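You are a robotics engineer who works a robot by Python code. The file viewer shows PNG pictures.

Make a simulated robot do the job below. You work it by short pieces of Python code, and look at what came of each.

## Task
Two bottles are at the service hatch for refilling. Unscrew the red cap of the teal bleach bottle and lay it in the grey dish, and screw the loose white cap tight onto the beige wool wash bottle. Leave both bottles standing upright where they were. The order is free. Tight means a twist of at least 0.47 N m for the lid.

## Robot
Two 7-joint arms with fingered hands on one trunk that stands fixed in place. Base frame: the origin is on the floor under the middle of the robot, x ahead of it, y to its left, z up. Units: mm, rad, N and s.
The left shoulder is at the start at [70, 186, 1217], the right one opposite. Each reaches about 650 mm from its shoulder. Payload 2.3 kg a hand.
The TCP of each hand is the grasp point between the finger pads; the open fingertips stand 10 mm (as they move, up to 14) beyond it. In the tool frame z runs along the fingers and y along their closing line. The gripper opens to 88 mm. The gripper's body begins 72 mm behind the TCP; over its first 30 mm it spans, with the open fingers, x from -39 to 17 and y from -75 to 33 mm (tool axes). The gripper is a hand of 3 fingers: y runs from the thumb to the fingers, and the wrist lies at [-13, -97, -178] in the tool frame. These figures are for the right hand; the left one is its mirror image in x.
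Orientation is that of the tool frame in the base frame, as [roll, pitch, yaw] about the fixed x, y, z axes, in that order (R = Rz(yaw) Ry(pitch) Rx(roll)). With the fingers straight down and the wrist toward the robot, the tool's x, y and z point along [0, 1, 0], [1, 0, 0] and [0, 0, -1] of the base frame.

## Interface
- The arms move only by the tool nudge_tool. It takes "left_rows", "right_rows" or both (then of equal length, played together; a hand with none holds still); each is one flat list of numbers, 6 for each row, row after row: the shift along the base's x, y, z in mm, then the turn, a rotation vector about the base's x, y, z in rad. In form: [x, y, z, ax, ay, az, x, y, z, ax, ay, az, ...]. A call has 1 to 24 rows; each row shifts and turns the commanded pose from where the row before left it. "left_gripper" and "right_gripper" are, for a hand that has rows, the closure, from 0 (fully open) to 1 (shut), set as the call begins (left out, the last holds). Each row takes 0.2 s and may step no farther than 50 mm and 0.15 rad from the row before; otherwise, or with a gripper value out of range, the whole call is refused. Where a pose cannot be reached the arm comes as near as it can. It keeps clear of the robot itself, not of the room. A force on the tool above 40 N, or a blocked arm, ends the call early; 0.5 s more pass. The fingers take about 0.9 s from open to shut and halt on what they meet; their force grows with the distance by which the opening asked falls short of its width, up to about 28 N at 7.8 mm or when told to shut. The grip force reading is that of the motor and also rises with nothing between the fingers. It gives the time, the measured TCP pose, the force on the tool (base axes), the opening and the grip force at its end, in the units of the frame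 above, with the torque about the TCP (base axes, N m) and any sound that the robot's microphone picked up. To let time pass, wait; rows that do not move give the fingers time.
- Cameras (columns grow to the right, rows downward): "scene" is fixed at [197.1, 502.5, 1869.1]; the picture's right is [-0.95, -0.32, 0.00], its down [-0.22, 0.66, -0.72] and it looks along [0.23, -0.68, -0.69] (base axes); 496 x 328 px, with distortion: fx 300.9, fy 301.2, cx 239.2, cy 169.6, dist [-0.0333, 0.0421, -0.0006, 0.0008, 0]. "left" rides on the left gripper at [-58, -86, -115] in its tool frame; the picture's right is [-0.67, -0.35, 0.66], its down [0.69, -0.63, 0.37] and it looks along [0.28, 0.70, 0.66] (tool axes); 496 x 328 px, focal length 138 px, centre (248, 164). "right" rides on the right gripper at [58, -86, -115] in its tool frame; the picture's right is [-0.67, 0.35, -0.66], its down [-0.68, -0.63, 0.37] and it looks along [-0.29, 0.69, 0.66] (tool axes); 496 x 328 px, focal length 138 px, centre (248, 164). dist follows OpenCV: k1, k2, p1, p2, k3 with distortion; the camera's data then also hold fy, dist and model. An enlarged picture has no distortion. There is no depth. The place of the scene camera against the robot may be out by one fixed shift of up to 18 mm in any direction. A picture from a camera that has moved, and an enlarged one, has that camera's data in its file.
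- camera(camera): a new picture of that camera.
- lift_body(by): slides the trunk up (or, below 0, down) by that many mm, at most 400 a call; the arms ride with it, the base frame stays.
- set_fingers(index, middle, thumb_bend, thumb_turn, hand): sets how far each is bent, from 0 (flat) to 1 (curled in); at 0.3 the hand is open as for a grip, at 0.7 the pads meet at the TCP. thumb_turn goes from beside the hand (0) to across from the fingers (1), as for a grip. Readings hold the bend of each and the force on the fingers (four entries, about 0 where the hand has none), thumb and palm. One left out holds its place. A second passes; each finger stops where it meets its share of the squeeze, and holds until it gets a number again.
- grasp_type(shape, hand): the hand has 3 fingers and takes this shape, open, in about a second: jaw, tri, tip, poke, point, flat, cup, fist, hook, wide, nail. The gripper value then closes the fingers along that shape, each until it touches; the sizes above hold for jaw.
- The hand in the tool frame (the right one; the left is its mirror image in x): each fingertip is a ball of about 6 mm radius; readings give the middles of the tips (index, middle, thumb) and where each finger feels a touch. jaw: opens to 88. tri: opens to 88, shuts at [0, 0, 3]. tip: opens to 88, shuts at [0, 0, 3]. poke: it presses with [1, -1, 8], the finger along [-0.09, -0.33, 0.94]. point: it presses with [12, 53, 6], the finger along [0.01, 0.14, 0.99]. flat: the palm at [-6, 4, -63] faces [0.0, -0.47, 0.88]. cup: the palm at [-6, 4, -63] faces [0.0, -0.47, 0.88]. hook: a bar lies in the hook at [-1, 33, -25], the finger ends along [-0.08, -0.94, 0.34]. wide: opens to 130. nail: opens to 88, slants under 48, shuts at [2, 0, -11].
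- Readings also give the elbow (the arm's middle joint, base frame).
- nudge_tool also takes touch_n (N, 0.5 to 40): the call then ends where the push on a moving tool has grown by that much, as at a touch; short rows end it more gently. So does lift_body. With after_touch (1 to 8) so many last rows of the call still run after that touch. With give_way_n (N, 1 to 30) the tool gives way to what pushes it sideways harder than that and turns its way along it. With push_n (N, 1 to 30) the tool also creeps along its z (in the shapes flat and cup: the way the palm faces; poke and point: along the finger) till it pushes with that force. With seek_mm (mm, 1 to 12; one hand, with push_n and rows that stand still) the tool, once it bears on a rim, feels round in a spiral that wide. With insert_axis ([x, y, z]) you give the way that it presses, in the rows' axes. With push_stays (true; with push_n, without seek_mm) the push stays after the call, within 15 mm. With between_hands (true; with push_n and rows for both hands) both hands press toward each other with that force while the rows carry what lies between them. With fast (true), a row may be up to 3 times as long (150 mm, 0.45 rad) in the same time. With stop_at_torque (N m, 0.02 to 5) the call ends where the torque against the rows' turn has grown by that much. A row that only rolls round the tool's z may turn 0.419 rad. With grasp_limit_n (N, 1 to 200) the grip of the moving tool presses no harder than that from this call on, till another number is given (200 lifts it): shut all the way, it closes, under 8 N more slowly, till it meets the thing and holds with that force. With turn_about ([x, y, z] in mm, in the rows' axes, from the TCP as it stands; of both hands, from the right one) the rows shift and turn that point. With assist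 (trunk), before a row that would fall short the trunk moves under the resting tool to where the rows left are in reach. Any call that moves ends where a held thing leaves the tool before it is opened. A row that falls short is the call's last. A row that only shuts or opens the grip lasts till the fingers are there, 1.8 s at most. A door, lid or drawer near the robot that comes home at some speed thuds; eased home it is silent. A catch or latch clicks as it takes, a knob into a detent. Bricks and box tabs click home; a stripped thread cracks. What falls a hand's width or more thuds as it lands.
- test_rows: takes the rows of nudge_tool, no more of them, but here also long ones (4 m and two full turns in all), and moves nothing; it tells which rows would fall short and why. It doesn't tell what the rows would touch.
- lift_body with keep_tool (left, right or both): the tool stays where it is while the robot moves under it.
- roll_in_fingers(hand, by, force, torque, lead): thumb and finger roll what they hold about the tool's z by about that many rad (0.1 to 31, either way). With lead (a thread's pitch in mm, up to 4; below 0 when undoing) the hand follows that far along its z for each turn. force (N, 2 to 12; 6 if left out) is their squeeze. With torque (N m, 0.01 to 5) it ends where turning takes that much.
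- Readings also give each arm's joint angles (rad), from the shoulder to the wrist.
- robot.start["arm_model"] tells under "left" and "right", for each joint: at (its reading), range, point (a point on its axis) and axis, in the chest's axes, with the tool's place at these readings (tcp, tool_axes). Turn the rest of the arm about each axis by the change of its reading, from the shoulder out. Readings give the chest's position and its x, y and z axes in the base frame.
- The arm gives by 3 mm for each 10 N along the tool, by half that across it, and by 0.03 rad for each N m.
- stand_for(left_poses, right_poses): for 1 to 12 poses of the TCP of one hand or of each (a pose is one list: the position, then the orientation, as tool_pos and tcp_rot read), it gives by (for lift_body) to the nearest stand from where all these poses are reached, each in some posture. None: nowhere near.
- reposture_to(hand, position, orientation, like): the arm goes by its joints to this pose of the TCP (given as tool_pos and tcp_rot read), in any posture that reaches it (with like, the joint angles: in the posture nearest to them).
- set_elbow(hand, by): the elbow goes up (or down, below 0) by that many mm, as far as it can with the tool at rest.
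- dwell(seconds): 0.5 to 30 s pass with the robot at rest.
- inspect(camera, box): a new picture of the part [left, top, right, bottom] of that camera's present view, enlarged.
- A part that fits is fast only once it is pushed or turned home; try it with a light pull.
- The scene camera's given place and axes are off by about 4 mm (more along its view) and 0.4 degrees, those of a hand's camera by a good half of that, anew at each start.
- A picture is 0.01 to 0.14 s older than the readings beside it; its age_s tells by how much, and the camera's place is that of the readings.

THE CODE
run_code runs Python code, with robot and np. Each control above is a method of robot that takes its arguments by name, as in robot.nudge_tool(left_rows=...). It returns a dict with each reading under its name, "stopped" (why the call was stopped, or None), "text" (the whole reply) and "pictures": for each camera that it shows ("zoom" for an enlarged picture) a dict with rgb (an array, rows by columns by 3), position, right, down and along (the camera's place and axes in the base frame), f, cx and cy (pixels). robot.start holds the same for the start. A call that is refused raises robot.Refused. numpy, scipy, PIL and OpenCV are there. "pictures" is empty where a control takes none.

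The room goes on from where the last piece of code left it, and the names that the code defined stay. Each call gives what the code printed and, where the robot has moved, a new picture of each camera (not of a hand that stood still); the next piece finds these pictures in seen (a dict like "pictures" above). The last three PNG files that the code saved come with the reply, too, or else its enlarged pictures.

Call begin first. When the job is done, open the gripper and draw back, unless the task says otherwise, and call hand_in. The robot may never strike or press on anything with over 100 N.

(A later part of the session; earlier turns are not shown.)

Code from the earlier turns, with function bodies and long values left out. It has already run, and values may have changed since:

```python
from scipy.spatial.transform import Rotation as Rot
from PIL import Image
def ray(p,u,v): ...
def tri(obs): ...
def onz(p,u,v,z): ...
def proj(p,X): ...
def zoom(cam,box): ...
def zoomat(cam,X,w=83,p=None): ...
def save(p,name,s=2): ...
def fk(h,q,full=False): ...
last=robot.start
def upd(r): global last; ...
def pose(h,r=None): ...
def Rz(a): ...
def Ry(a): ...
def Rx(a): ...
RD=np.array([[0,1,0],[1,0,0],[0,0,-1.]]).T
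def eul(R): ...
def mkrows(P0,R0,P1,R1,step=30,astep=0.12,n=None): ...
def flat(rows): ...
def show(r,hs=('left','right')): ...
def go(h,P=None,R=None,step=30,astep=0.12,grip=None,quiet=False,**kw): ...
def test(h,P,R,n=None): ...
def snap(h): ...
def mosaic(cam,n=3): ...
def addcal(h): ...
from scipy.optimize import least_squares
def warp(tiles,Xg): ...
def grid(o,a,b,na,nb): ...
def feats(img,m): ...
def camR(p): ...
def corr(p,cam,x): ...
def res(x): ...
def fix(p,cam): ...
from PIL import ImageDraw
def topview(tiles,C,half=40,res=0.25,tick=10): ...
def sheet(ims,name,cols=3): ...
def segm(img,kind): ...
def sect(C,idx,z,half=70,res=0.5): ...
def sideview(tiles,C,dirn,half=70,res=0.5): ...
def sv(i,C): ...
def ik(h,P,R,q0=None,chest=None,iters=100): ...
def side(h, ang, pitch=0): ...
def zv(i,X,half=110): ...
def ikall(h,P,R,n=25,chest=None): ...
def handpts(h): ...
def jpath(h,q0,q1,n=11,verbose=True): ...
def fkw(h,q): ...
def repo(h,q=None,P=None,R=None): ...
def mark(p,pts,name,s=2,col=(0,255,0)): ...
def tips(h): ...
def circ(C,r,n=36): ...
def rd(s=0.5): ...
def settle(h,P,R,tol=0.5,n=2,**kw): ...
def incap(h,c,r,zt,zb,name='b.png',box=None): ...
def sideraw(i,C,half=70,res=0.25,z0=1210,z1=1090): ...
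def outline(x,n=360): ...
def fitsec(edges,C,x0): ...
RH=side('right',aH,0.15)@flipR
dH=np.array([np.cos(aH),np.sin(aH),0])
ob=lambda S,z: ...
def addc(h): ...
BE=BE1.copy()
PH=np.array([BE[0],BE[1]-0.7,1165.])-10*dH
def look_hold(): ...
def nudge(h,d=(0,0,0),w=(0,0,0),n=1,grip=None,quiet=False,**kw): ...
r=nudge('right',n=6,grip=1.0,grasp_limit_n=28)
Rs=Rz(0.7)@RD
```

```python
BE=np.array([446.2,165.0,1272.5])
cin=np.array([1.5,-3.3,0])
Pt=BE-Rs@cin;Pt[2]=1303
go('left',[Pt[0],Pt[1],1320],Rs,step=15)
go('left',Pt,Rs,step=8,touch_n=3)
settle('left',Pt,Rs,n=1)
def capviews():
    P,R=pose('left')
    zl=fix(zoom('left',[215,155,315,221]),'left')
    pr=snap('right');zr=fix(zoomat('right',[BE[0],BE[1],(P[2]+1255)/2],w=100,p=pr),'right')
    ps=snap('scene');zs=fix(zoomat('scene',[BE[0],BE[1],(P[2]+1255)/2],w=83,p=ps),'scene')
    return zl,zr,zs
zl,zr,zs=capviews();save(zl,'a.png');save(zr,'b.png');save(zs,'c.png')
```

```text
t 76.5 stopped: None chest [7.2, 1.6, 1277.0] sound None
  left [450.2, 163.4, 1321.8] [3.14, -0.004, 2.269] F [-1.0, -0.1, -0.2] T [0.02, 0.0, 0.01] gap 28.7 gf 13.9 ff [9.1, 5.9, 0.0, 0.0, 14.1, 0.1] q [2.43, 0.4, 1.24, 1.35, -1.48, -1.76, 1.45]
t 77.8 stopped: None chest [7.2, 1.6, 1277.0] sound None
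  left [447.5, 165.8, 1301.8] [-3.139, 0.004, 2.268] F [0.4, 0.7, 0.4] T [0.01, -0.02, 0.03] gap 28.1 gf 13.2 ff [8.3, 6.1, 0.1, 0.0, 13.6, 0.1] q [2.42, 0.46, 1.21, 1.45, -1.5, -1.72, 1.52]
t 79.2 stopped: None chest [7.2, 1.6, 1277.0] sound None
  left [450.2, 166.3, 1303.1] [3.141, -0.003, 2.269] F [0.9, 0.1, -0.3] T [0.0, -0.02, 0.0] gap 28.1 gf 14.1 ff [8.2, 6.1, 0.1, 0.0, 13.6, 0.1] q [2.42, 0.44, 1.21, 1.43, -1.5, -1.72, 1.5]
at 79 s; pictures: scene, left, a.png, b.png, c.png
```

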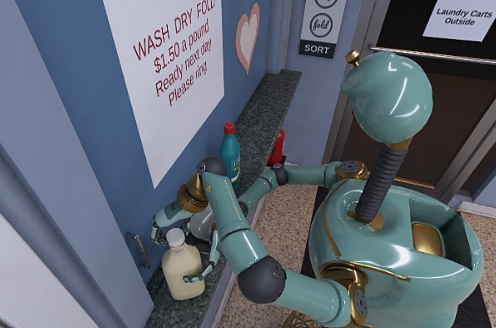

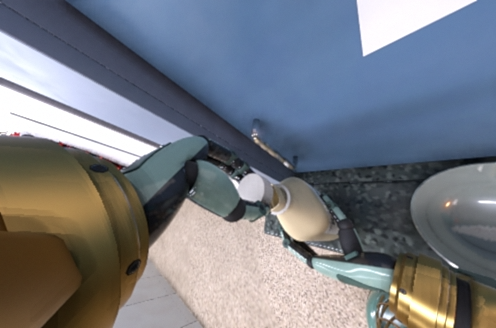

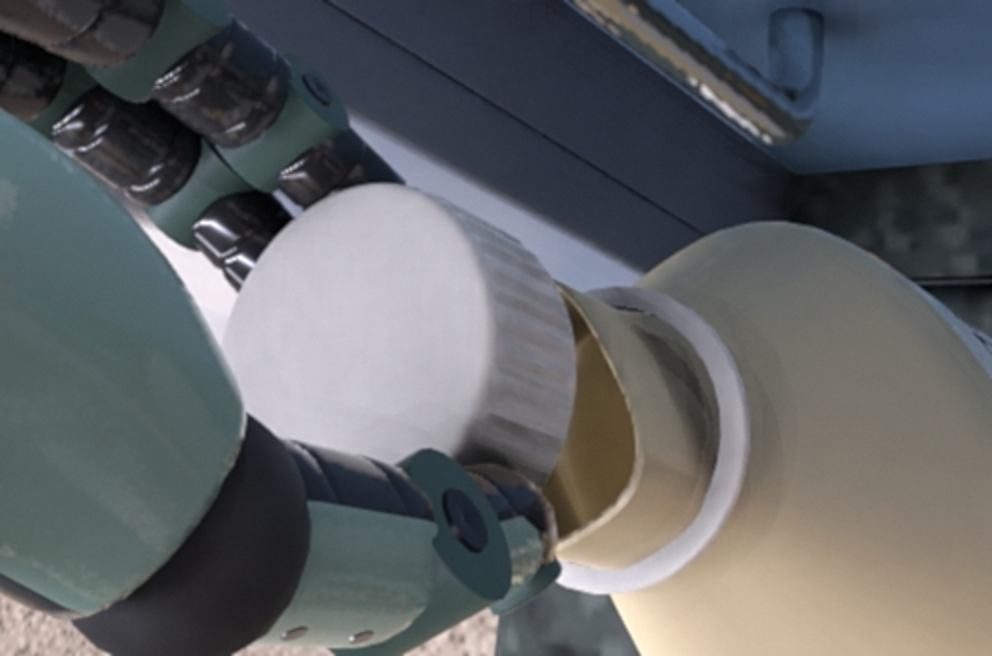

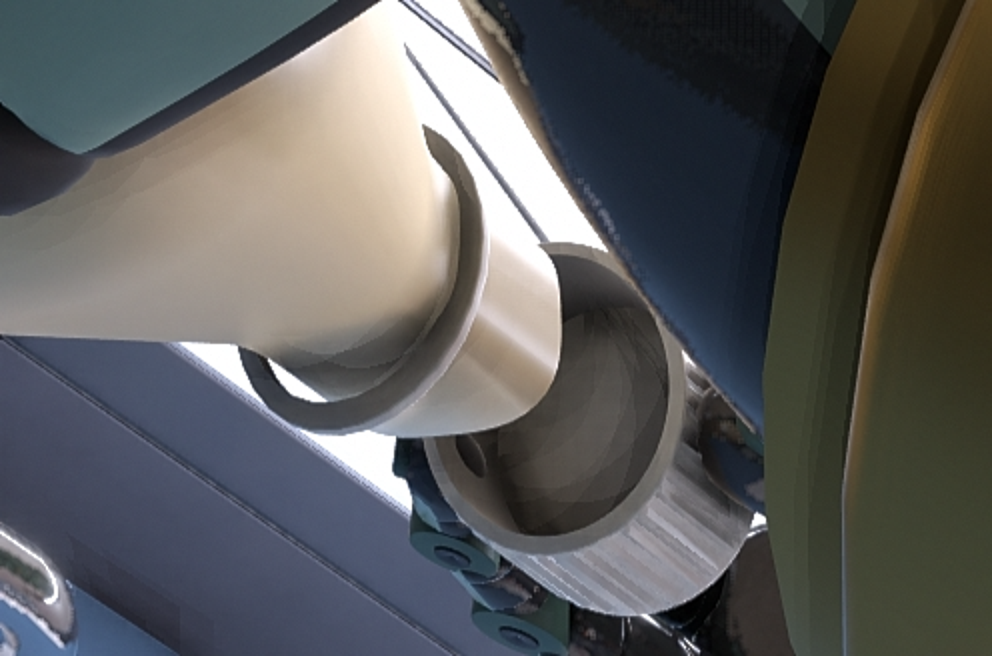

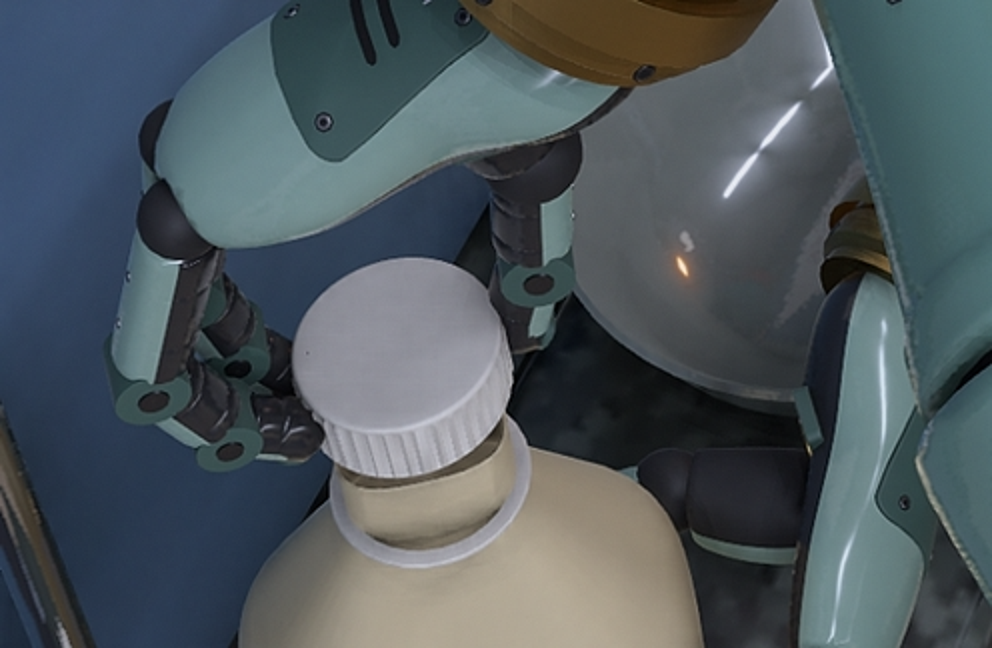

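```python
def circ3(C,n,r,N=720):
    n=n/np.linalg.norm(n);a=np.cross(n,[0,1,0]);a/=np.linalg.norm(a);b=np.cross(n,a);t=np.linspace(0,2*np.pi,N)
    return C+r*(np.cos(t)[:,None]*a+np.sin(t)[:,None]*b)
def cdist(p,pts,C,n,r):
    # signed radial miss (mm) of each ray in the circle's plane, scaled by the view's slant
    out=[];n=n/np.linalg.norm(n)
    for u,v in pts:
        o,d=ray(p,u/2,v/2);X=o+d*((C-o)@n)/(d@n);e=X-C;rr=np.linalg.norm(e);e/=rr
        t=np.cross(n,e);m=np.cross(d,t);m/=np.linalg.norm(m)
        out.append((rr-r)*abs(m@e))
    return out
obs={'l':(zl,[(225,340),(232,305),(260,255),(300,214),(345,189),(385,183),(440,205),(475,255),(493,320),(492,380),(470,440)],[(530,250),(560,295),(575,350),(574,410),(556,465)]),
'r':(zr,[(590,612),(640,614),(690,597),(730,562),(752,520)],[(545,243),(590,247),(683,380),(678,430),(655,490),(615,532),(560,553),(510,548),(460,515),(432,470),(425,440)]),
's':(zs,[(293,355),(305,315),(345,275),(410,258),(470,275),(500,320),(495,365),(450,412),(380,431),(320,412)],[(335,462),(385,477),(440,468),(490,432),(513,385)])}
def fitcap(keys,fixed=None):
    def f(x):
        n=np.array([x[3],x[4],1]);n/=np.linalg.norm(n);out=[]
        r,h=fixed or x[5:7]
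        for k in keys:
            p,tp,bt=obs[k];out+=cdist(p,tp,x[:3]+n*h,n,r-0.3)+cdist(p,bt,x[:3],n,r)
        return out
    s=least_squares(f,[446,165,1291,0,0,20,16]);print(keys,s.x,'rms',np.sqrt(np.mean(s.fun**2)).round(2));return s.x
xc=fitcap('lrs')
for k in('l','r','s','ls','lr','rs'):fitcap(k,tuple(xc[5:7]))
ring={'l':(zl,[(610,287),(680,300),(735,365),(749,430),(735,500),(690,565),(620,594),(570,590)]),'s':(zs,[(330,490),(345,540),(400,566),(460,558),(510,520),(531,465),(515,425)]),'r':(zr,[(240,350),(260,398),(300,427),(345,433),(410,405),(465,340),(489,260),(480,200),(450,145)])}
s=least_squares(lambda x:sum([cdist(p,pts,x[:3],np.array([0,0,1.]),x[3]) for p,pts in ring.values()],[]),[446,165,1255,20]);print('ring',s.x,np.round(s.fun,1))
P,R=pose('left');print('cap bottom centre in tool',R.T@(xc[:3]-P),'axis',R.T@np.array([xc[3],xc[4],1]))
```

```text
lrs [ 446.017  167.094 1292.079   -0.015    0.002   19.751   15.049] rms 0.29
l [ 446.001  167.927 1291.278   -0.038   -0.012   20.      16.   ] rms 0.14
r [ 445.763  166.    1290.985    0.005   -0.024   20.      16.   ] rms 0.16
s [ 445.498  167.98  1293.225   -0.008   -0.004   20.      16.   ] rms 0.13
ls [ 445.821  167.338 1292.033   -0.011   -0.006   20.      16.   ] rms 0.23
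lr [ 445.98   167.023 1292.159   -0.022   -0.002   20.      16.   ] rms 0.32
rs [ 446.141  166.851 1291.766   -0.003    0.006   20.      16.   ] rms 0.23
ring [ 447.601  165.056 1256.534   19.952] [-0.5 -0.4 -0.4 -0.2 -0.   0.4  0.5  0.8 -0.2  0.3 -0.  -0.1 -0.4 -0.  -0.3  0.3  0.5  0.2  0.3  0.3  0.4  0.2 -0.6 -0.7]
cap bottom centre in tool [ 3.264 -2.7   11.029] axis [ 0.014 -0.009 -1.   ]
at 79 s; pictures: none, as the robot has not moved
```

```python
NK=np.array([446.7,165.1,1272.5])
cin=np.array([3.1,-2.75,11.0]);ain=np.array([0.012,-0.006,-1.])
def capw(r=None):
    P,R=pose('left',r);return P+R@cin,R@ain
c,a=capw();print(c,a)
w=np.cross(a,[0,0,1])
nudge('left',[NK[0]-c[0],NK[1]-c[1],-15],w,n=4,touch_n=2);rd()
c,a=capw();print(c,a)
if np.linalg.norm(c[:2]-NK[:2])>0.6:
    nudge('left',np.r_[0.7*(NK[:2]-c[:2]),0],n=1);rd();c,a=capw();print(c,a)
def ov():
    zl,zr,zs=capviews();c,a=capw()
    pts=np.vstack([circ3(c,a,20,40),circ3(c+16*a,a,19.7,40),circ3(np.r_[NK[:2],1256],np.array([0,0,1.]),20,40)])
    mark(zl,pts,'a.png');mark(zr,pts,'b.png');mark(zs,pts,'c.png');return zl,zr,zs
zl,zr,zs=ov()
```

```text
[ 446.084  166.936 1292.108] [-0.011  0.003  1.   ]
t 80.4 stopped: None chest [7.3, 1.6, 1277.0] sound None
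  left [451.1, 165.3, 1287.1] [-3.134, -0.005, 2.268] F [0.0, 0.5, 0.1] T [0.04, 0.04, -0.01] gap 28.1 gf 13.8 ff [8.2, 6.1, 0.1, 0.1, 13.7, 0.0] q [2.4, 0.45, 1.19, 1.48, -1.5, -1.69, 1.54]
[ 446.894  165.892 1276.24 ] [-0.003  0.007  1.   ]
t 81.3 stopped: None chest [7.2, 1.5, 1277.0] sound None
  left [452.2, 163.3, 1287.2] [-3.132, -0.006, 2.271] F [1.0, 0.0, 0.3] T [0.04, 0.03, 0.01] gap 28.1 gf 13.9 ff [8.3, 6.2, 0.0, 0.1, 13.6, 0.0] q [2.4, 0.45, 1.19, 1.48, -1.5, -1.69, 1.54]
[ 447.98   164.216 1276.346] [-0.001  0.004  1.   ]
at 82 s; pictures: scene, left, a.png, b.png, c.png
```

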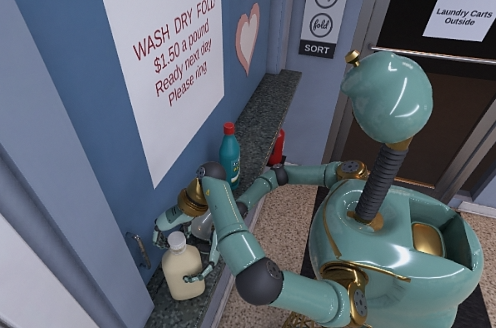

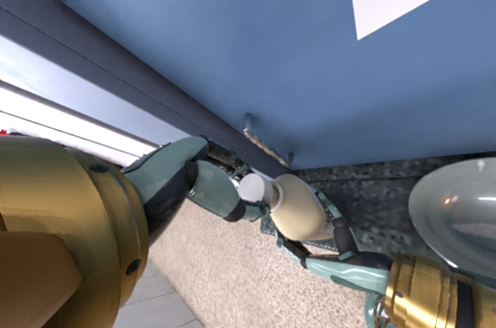

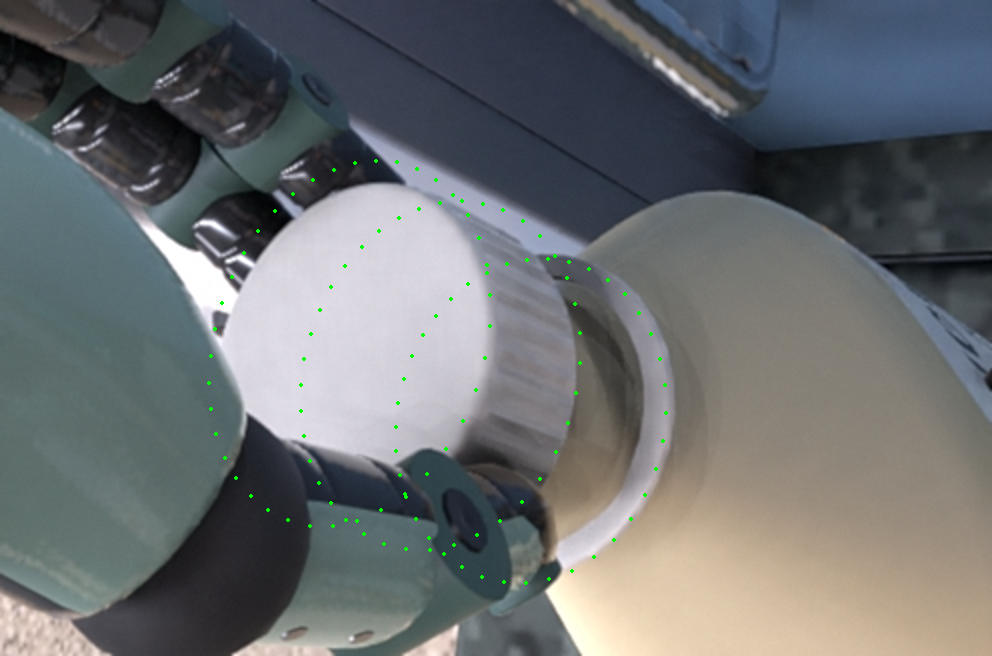

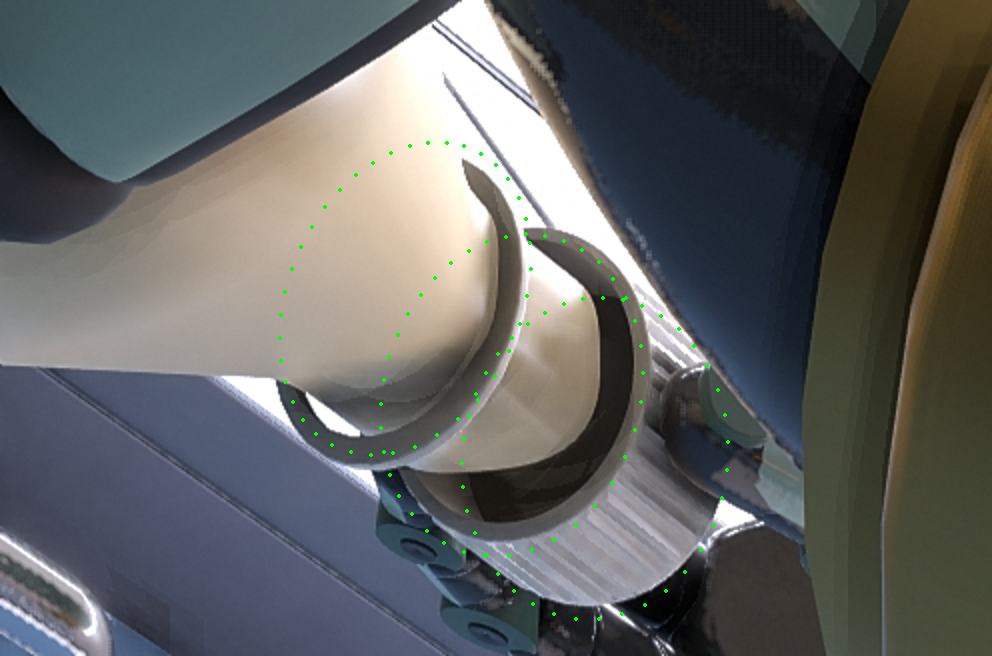

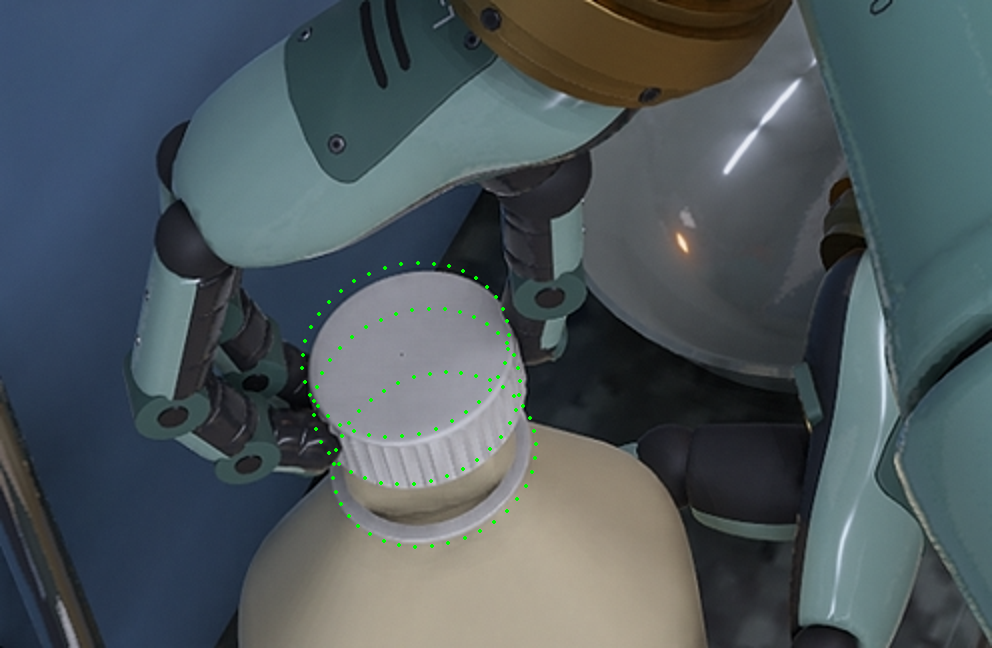

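```python
def stat():
    c,a=capw();print('cap',c.round(1),a.round(3),'yaw',round(float(Rot.from_matrix(pose('left')[1]@RD.T).as_rotvec()[2]),3),'L F',last.get('left_mean force'),last['left_wrist_force'],'T',last['left_ft_torque'],'R F',last.get('right_mean force'),'T',last['right_ft_torque'],'ff',last['left_finger forces'])
r=nudge('left',[-0.6,0.5,-2],n=2,touch_n=2.5);rd();stat()
if not r['stopped']:
    r=nudge('left',[0,0,-15],n=12,touch_n=2.5);rd(1);stat()
zl,zr,zs=ov()
```

```text
t 82.6 stopped: None chest [7.1, 1.6, 1277.0] sound None
  left [450.1, 166.7, 1284.7] [-3.134, -0.008, 2.27] F [0.5, 0.0, -0.7] T [-0.02, 0.0, 0.0] gap 28.1 gf 14.6 ff [8.2, 6.1, 0.1, 0.0, 13.8, 0.1] q [2.4, 0.46, 1.19, 1.48, -1.5, -1.69, 1.55]
cap [ 445.8  167.3 1273.8] [-0.001  0.004  1.   ] yaw 0.699 L F [0.14, 0.12, -0.26] [-0.7, -0.7, -0.1] T [0.01, -0.02, 0.0] R F [0.06, -0.65, -0.23] T [-0.04, -0.07, -0.06] ff [8.2, 6.1, 0.0, 0.0, 13.5, 0.0]
t 84.3 stopped: stopped in row 3 (left hand): the force on the tool changed by as much as was asked; the commanded pose now lies on the row's line, as far along as the tool got chest [6.6, 1.7, 1277.9] sound None
  left [451.4, 164.4, 1283.3] [-3.136, -0.008, 2.27] F [1.2, 0.4, 1.7] T [0.05, -0.04, 0.01] gap 28.2 gf 14.5 ff [9.2, 6.2, 0.0, 0.0, 13.5, 0.0] q [2.39, 0.45, 1.19, 1.49, -1.5, -1.68, 1.55]
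cap [ 447.3  164.7 1272.3] [-0.003  0.003  1.   ] yaw 0.699 L F [1.51, 0.01, 0.96] [1.5, 0.2, 1.9] T [-0.01, -0.03, -0.01] R F [-2.7, 0.27, 0.09] T [-0.02, -0.04, 0.01] ff [9.4, 6.2, 0.0, 0.0, 13.5, 0.0]
at 85 s; pictures: scene, left, a.png, b.png, c.png
```

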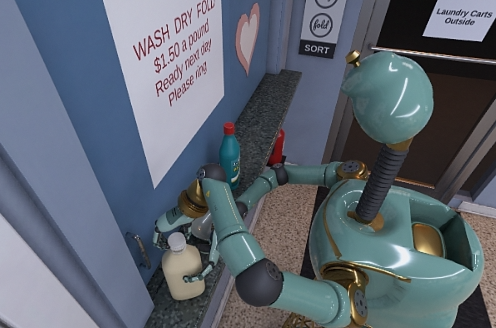

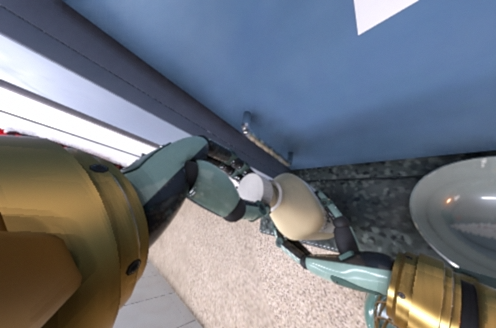

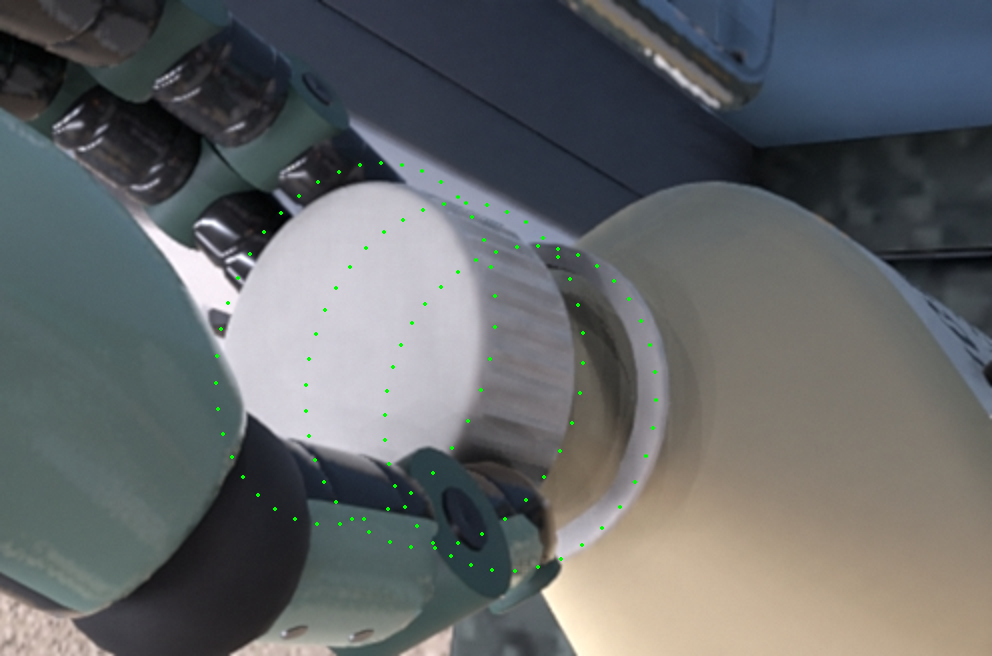

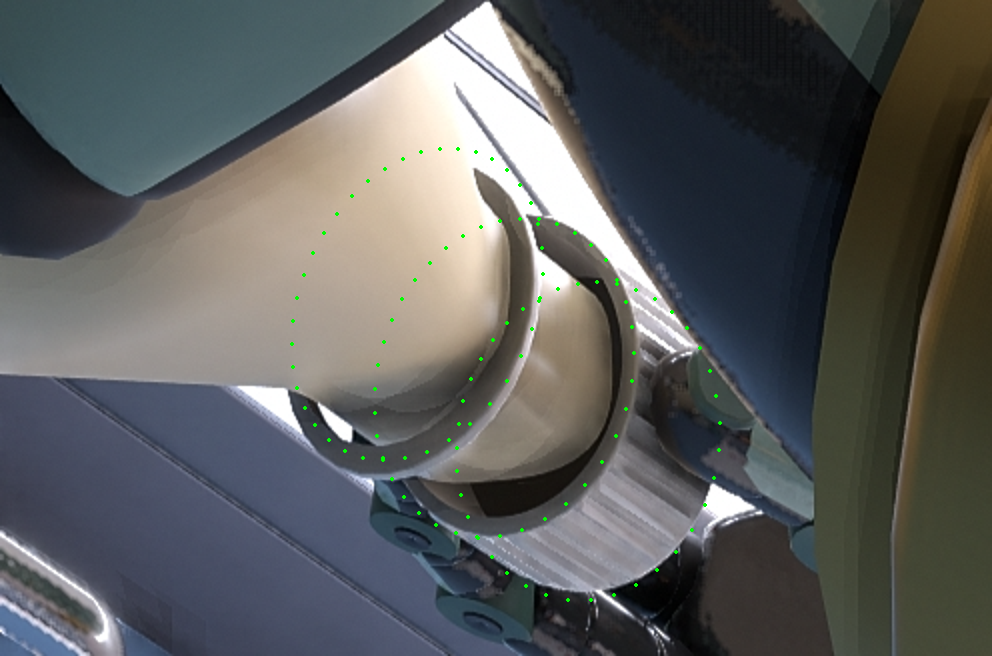

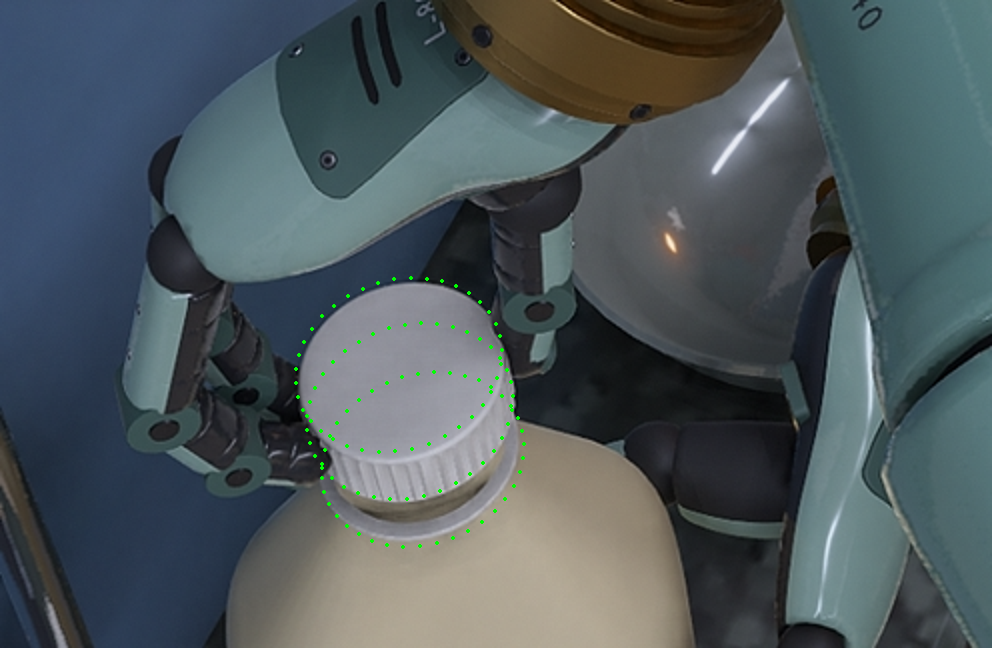

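```python
r=nudge('left',[0.8,0,0],n=2);rd(1);stat()
r=nudge('left',[0,0,-12],n=12,touch_n=3);rd(1);stat()
zl,zr,zs=ov()
```

```text
t 85.8 stopped: None chest [6.7, 1.7, 1278.0] sound None
  left [451.5, 164.1, 1283.3] [-3.136, -0.008, 2.27] F [2.7, 0.4, 0.7] T [0.01, -0.04, -0.03] gap 28.2 gf 13.4 ff [9.3, 6.3, 0.0, 0.0, 13.5, 0.2] q [2.39, 0.45, 1.19, 1.49, -1.5, -1.68, 1.55]
cap [ 447.3  164.7 1272.3] [-0.003  0.003  1.   ] yaw 0.699 L F [1.72, 0.08, 0.87] [1.5, 0.7, 1.0] T [-0.02, -0.05, -0.01] R F [-2.63, 0.59, 0.19] T [-0.02, -0.02, 0.01] ff [9.3, 6.1, 0.1, 0.0, 13.5, 0.0]
t 88.1 stopped: stopped in row 4 (left hand): the force on the tool changed by as much as was asked; the commanded pose now lies on the row's line, as far along as the tool got chest [6.4, 1.6, 1278.0] sound None
  left [452.3, 165.5, 1282.2] [-3.136, -0.008, 2.27] F [0.3, -0.4, 2.5] T [0.02, -0.03, 0.01] gap 28.2 gf 14.3 ff [9.0, 5.9, 0.0, 0.0, 13.9, 0.0] q [2.39, 0.45, 1.18, 1.48, -1.5, -1.68, 1.55]
cap [ 448.   166.  1271.2] [-0.003  0.003  1.   ] yaw 0.699 L F [0.14, -0.47, 2.59] [0.6, -0.3, 1.0] T [0.0, -0.03, 0.02] R F [-1.19, 1.11, -0.1] T [0.03, -0.01, 0.02] ff [9.0, 5.8, 0.1, 0.0, 13.9, 0.0]
at 89 s; pictures: scene, a.png, b.png, c.png
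```

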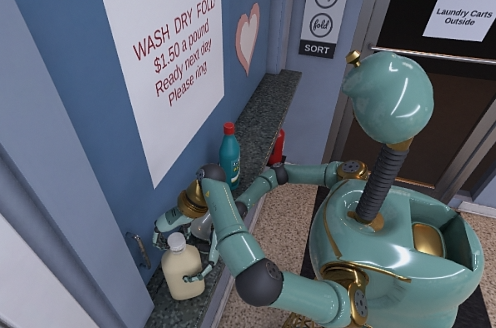

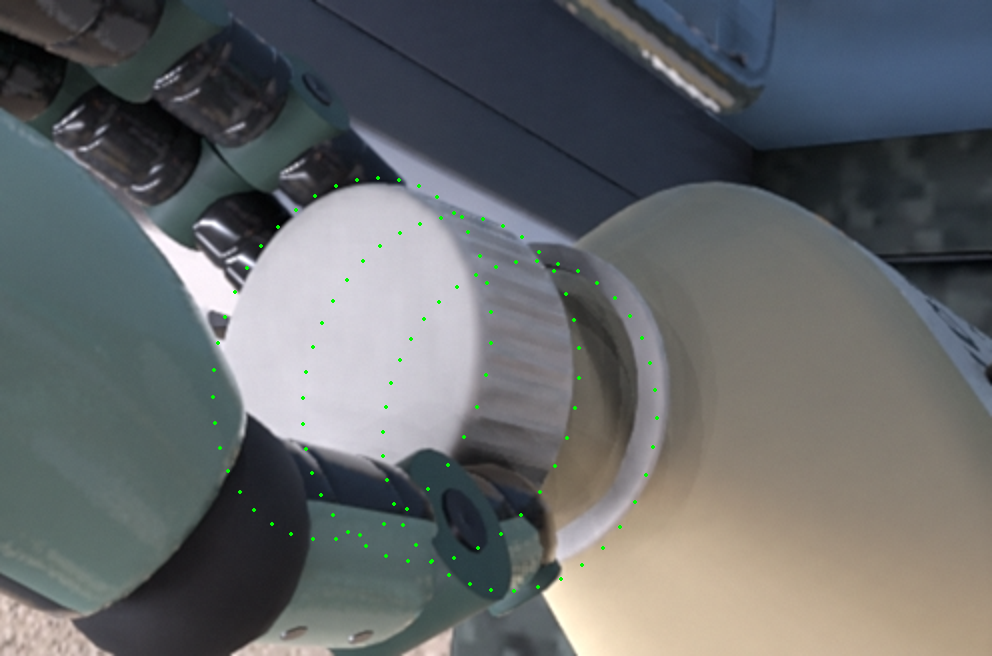

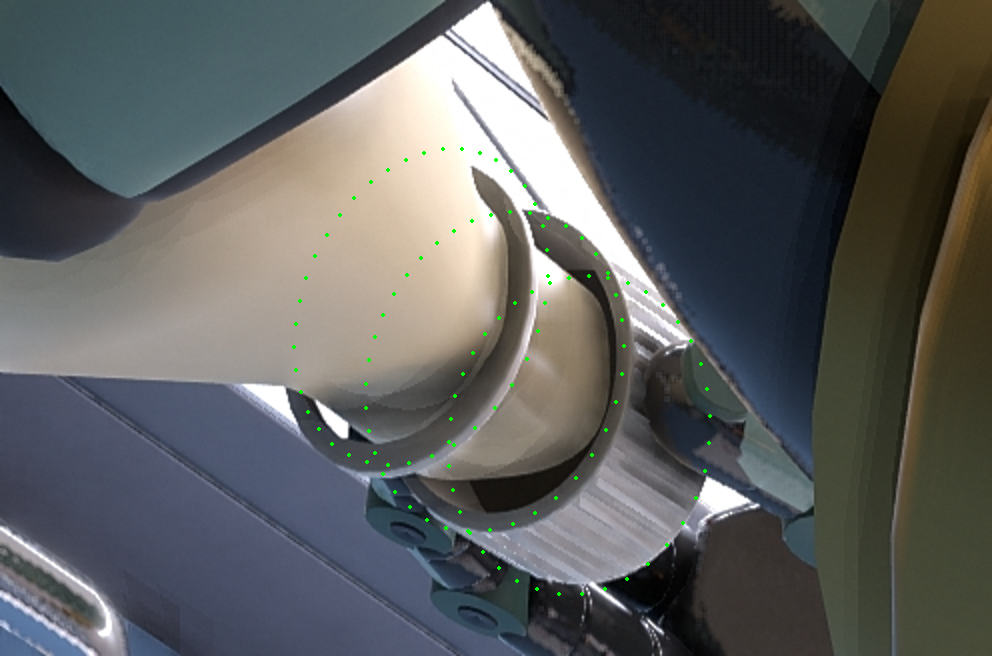

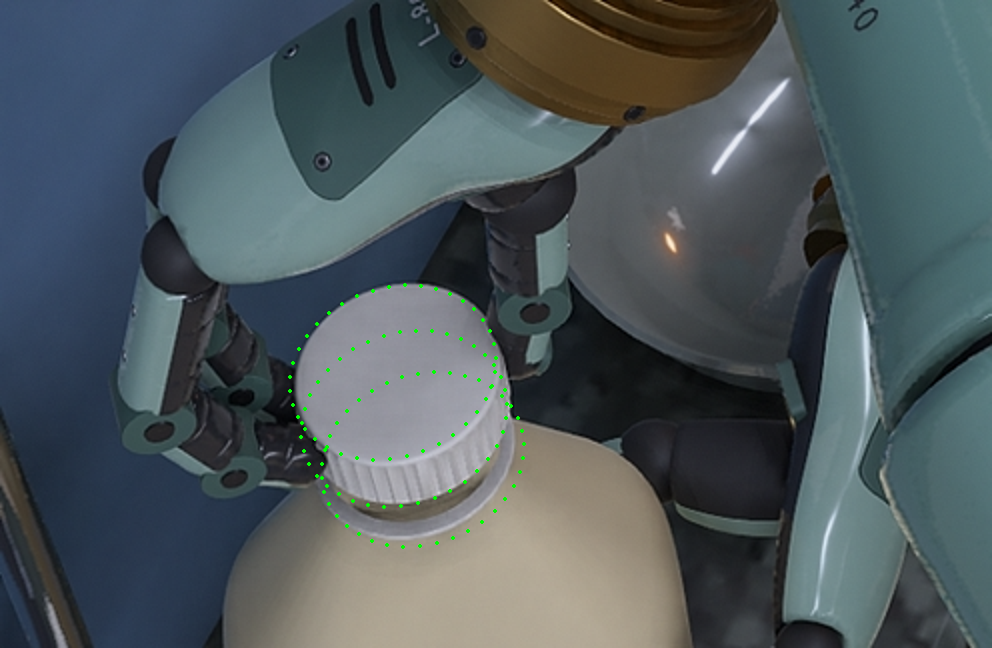

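```python
def avg(n=8):
    A=[]
    for _ in range(n):
        r=rd(0.5);A.append(np.r_[r['left_mean force'],r['left_ft_torque'],r['right_mean force'],r['right_ft_torque']])
    m=np.mean(A,0);print('L F',m[:3].round(2),'T',m[3:6].round(3),'| R F',m[6:9].round(2),'T',m[9:].round(3));return m
avg(10)
obs={'l':(zl,[(226,340),(234,305),(262,255),(300,216),(345,190),(385,184),(432,203),(465,255),(481,320),(481,380),(463,440)],[(530,252),(556,292),(571,350),(571,410),(554,465)]),
'r':(zr,[(550,581),(600,581),(650,563),(688,528),(705,485)],[(528,209),(570,218),(610,262),(631,330),(622,410),(590,478),(545,518),(490,531),(445,515),(415,480)]),
's':(zs,[(296,385),(309,342),(350,300),(410,283),(470,300),(498,345),(493,392),(450,440),(385,460),(325,441)],[(340,490),(385,504),(440,496),(488,460),(510,415)])}
x=fitcap('lrs')
for k in('l','r','s'):fitcap(k,(20,16))
ring={'l':(zl,[(535,243),(590,253),(645,310),(668,390),(660,450),(620,520),(565,556)]),'s':(zs,[(340,512),(365,530),(410,538),(460,528),(500,495),(517,450)]),'r':(zr,[(287,390),(305,440),(345,470),(385,476),(450,452),(510,385),(536,300),(527,235),(500,190)])}
s=least_squares(lambda x:sum([cdist(p,pts,x[:3],np.array([0,0,1.]),x[3]) for p,pts in ring.values()],[]),[446,165,1255,20]);print('ring',s.x,np.round(s.fun,1))
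sheet([topview([zz],[447,165,z],half=30,res=0.15) for z in (1256.5,1271.5,1287) for zz in (zl,zr,zs)],'a.png',3)
```

```text
L F [ 0.44 -0.32  2.05] T [ 0.005 -0.033 -0.003] | R F [-1.35  0.91  0.01] T [0.024 0.01  0.038]
lrs [ 446.874  165.693 1271.946   -0.007    0.022   19.711   15.687] rms 0.36
l [ 421.59    90.949 1394.829   -0.227   -0.688   20.      16.   ] rms 0.07
r [ 447.631  169.059 1275.548   -0.066    0.021   20.      16.   ] rms 0.28
s [ 449.561  162.378 1266.3     -0.014    0.031   20.      16.   ] rms 0.13
ring [ 448.763  163.916 1255.43    19.718] [ 0.8  0.6 -0.1  0.1  0.  -0.2 -0.7 -0.7 -0.4 -0.1  0.7  0.7  0.3  0.   0.1 -0.4 -0.4 -0.2  0.1  0.2 -0.1 -0.2]
at 94 s; pictures: scene, a.png
```

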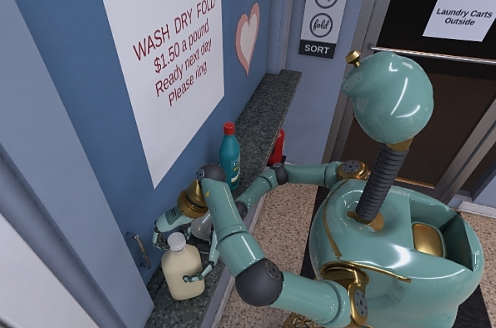

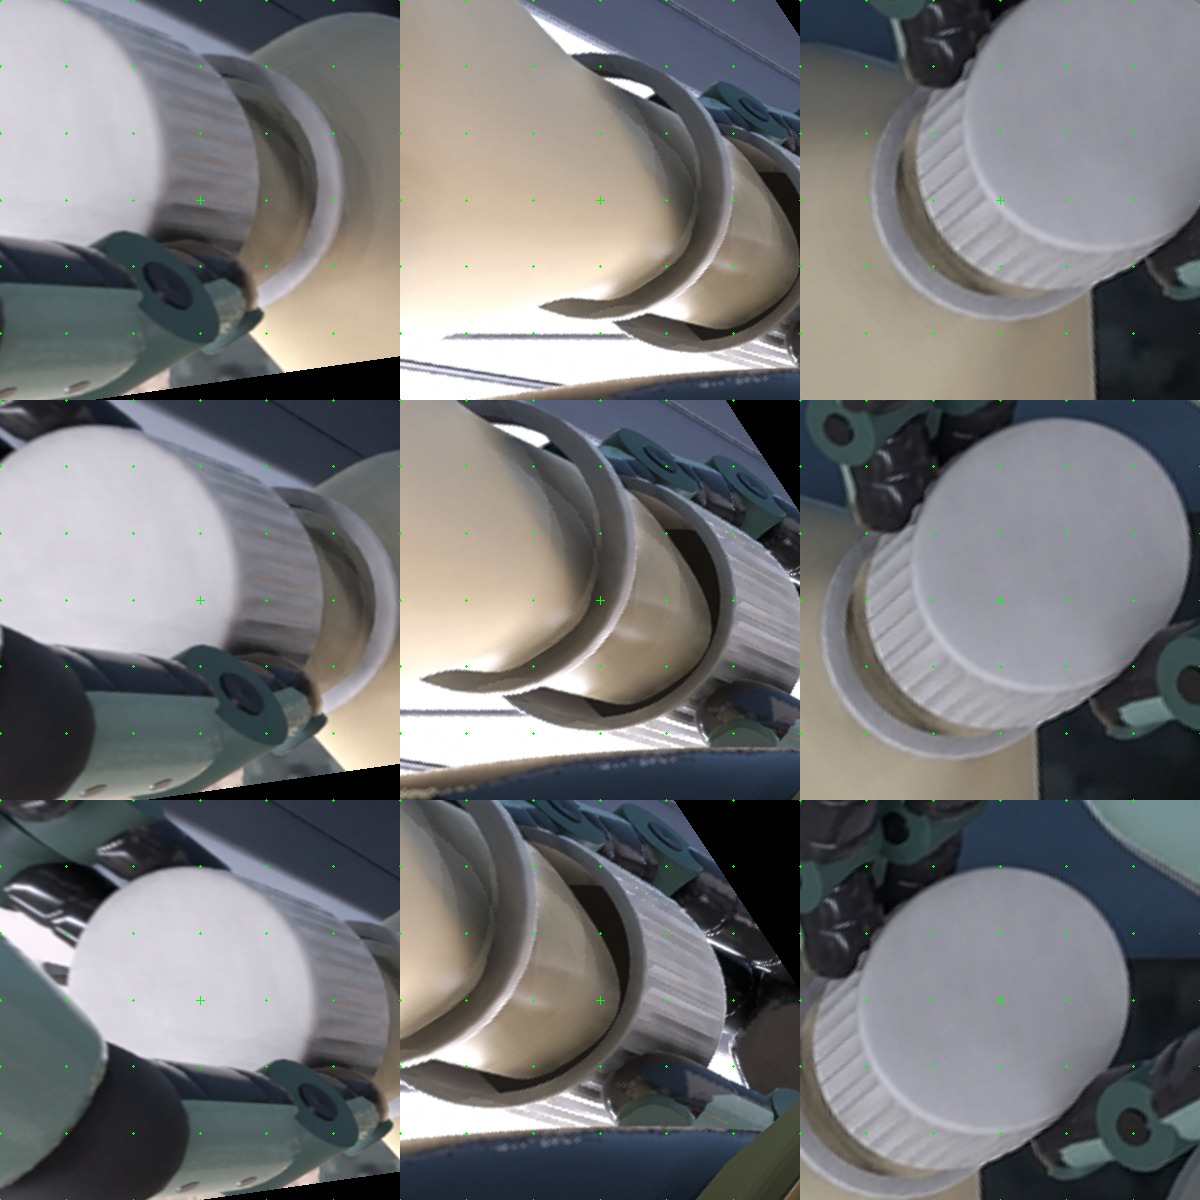

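```python
nudge('left',[0,0,3],n=2);
nudge('left',[1.3,-1.3,0],n=2);rd(1);stat()
r=nudge('left',[0,0,-14],n=14,touch_n=3);rd(1);stat();avg(6)
zl,zr,zs=ov()
```

```text
t 95.0 stopped: None chest [6.3, 1.8, 1277.6] sound None
  left [452.6, 165.7, 1287.1] [-3.134, -0.008, 2.27] F [-0.1, 0.0, -0.1] T [-0.01, 0.01, 0.01] gap 28.3 gf 14.4 ff [8.1, 5.8, 0.0, 0.0, 13.5, 0.0] q [2.4, 0.45, 1.18, 1.48, -1.5, -1.68, 1.54]
t 95.6 stopped: None chest [6.5, 1.6, 1277.6] sound None
  left [452.7, 163.1, 1286.3] [-3.134, -0.008, 2.27] F [-0.4, -0.5, -0.1] T [-0.02, 0.01, -0.01] gap 28.3 gf 14.1 ff [8.1, 5.9, 0.0, 0.1, 13.5, 0.0] q [2.4, 0.44, 1.18, 1.47, -1.5, -1.68, 1.54]
cap [ 448.6  163.8 1275.2] [-0.001  0.004  1.   ] yaw 0.699 L F [-0.07, -0.15, -0.22] [0.9, 0.1, -0.6] T [-0.01, 0.02, 0.01] R F [-0.16, -0.24, 0.18] T [0.03, 0.01, 0.01] ff [8.0, 5.8, 0.1, 0.0, 13.5, 0.1]
t 97.9 stopped: stopped in row 4 (left hand): the force on the tool changed by as much as was asked; the commanded pose now lies on the row's line, as far along as the tool got chest [6.0, 1.9, 1277.6] sound None
  left [451.8, 164.1, 1284.5] [-3.134, -0.008, 2.27] F [0.4, 0.4, 1.2] T [0.02, -0.03, -0.01] gap 28.3 gf 13.9 ff [8.2, 5.8, 0.0, 0.1, 13.8, 0.1] q [2.39, 0.44, 1.18, 1.47, -1.5, -1.68, 1.54]
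cap [ 447.6  164.6 1273.5] [-0.001  0.004  1.   ] yaw 0.699 L F [0.09, 0.06, 1.31] [0.0, -1.2, 1.7] T [0.02, -0.04, 0.0] R F [-0.14, 0.78, -0.04] T [0.06, 0.02, 0.01] ff [8.2, 5.8, 0.0, 0.1, 13.7, 0.0]
L F [ 0.03 -0.26  1.35] T [ 0.007 -0.017  0.003] | R F [-0.21  0.92 -0.13] T [0.015 0.01  0.02 ]
at 102 s; pictures: scene, a.png, b.png, c.png
```

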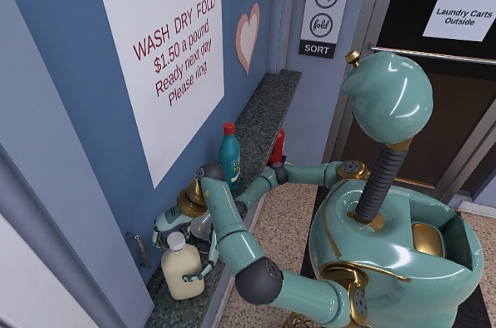

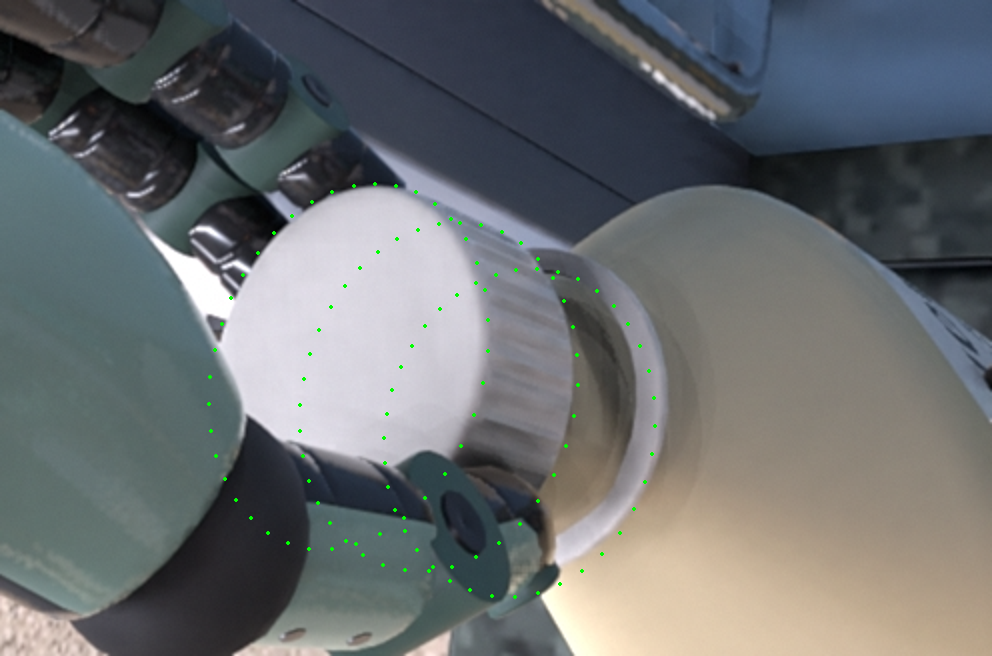

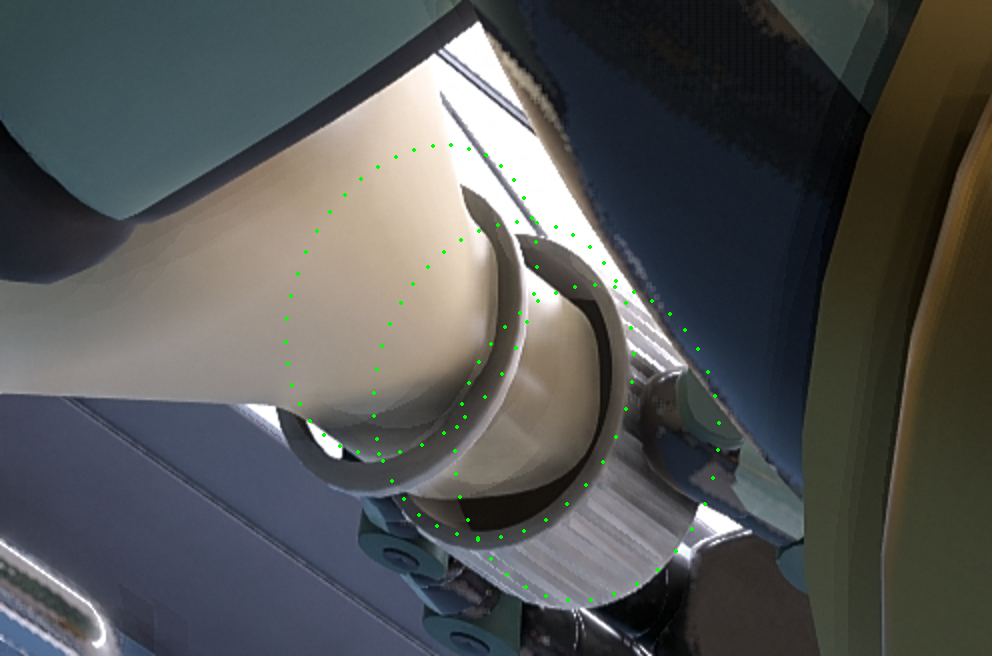

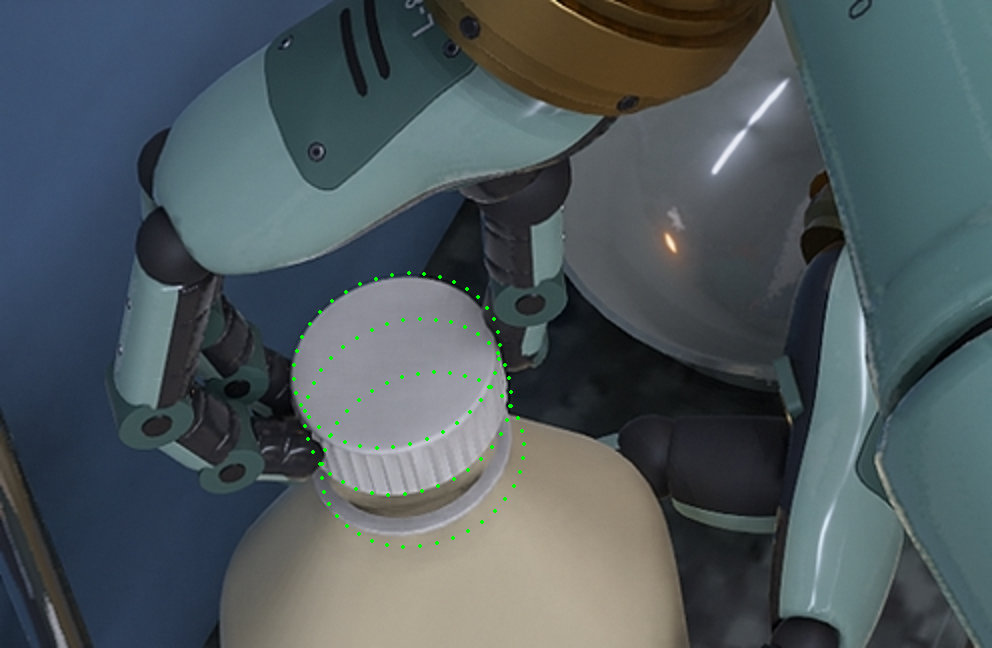

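```python
def tv(zz,C,r=None,half=28,res=0.125):
    im=Image.fromarray(topview([zz],C,half=half,res=res,tick=4));d=ImageDraw.Draw(im)
    if r:
        for a in np.linspace(0,2*np.pi,48,endpoint=False):
            u=(half+r*np.cos(a))/res;v=(half+r*np.sin(a))/res;d.ellipse([u-1,v-1,u+1,v+1],fill=(255,0,0))
    return np.array(im)
def tvs(C,zb):
    sheet([tv(zz,[C[0],C[1],z],r) for z,r in ((1256.3,20),(zb,20),(zb+15.5,19.7)) for zz in (zl,zr,zs)],'a.png',3)
tvs([449,164],1272.8);show(last)
```

```text
t 102.0 stopped: None chest [6.0, 2.1, 1277.6] sound None
  left [451.8, 164.0, 1284.5] [-3.134, -0.008, 2.27] F [-1.0, -0.2, 1.3] T [0.02, -0.04, -0.01] gap 28.3 gf 13.8 ff [8.1, 5.8, 0.0, 0.0, 13.7, 0.1] q [2.39, 0.44, 1.18, 1.47, -1.5, -1.68, 1.55]
  right [446.5, 159.1, 1164.9] [-3.123, 1.421, -2.477] F [-1.1, 1.1, 0.8] T [0.01, 0.01, 0.04] gap 58.6 gf 28.2 ff [18.6, 9.2, 0.0, 0.0, 26.6, 0.0] q [1.18, 0.26, 1.76, 1.61, 1.18, 0.21, 1.67]
at 102 s; pictures: a.png
```

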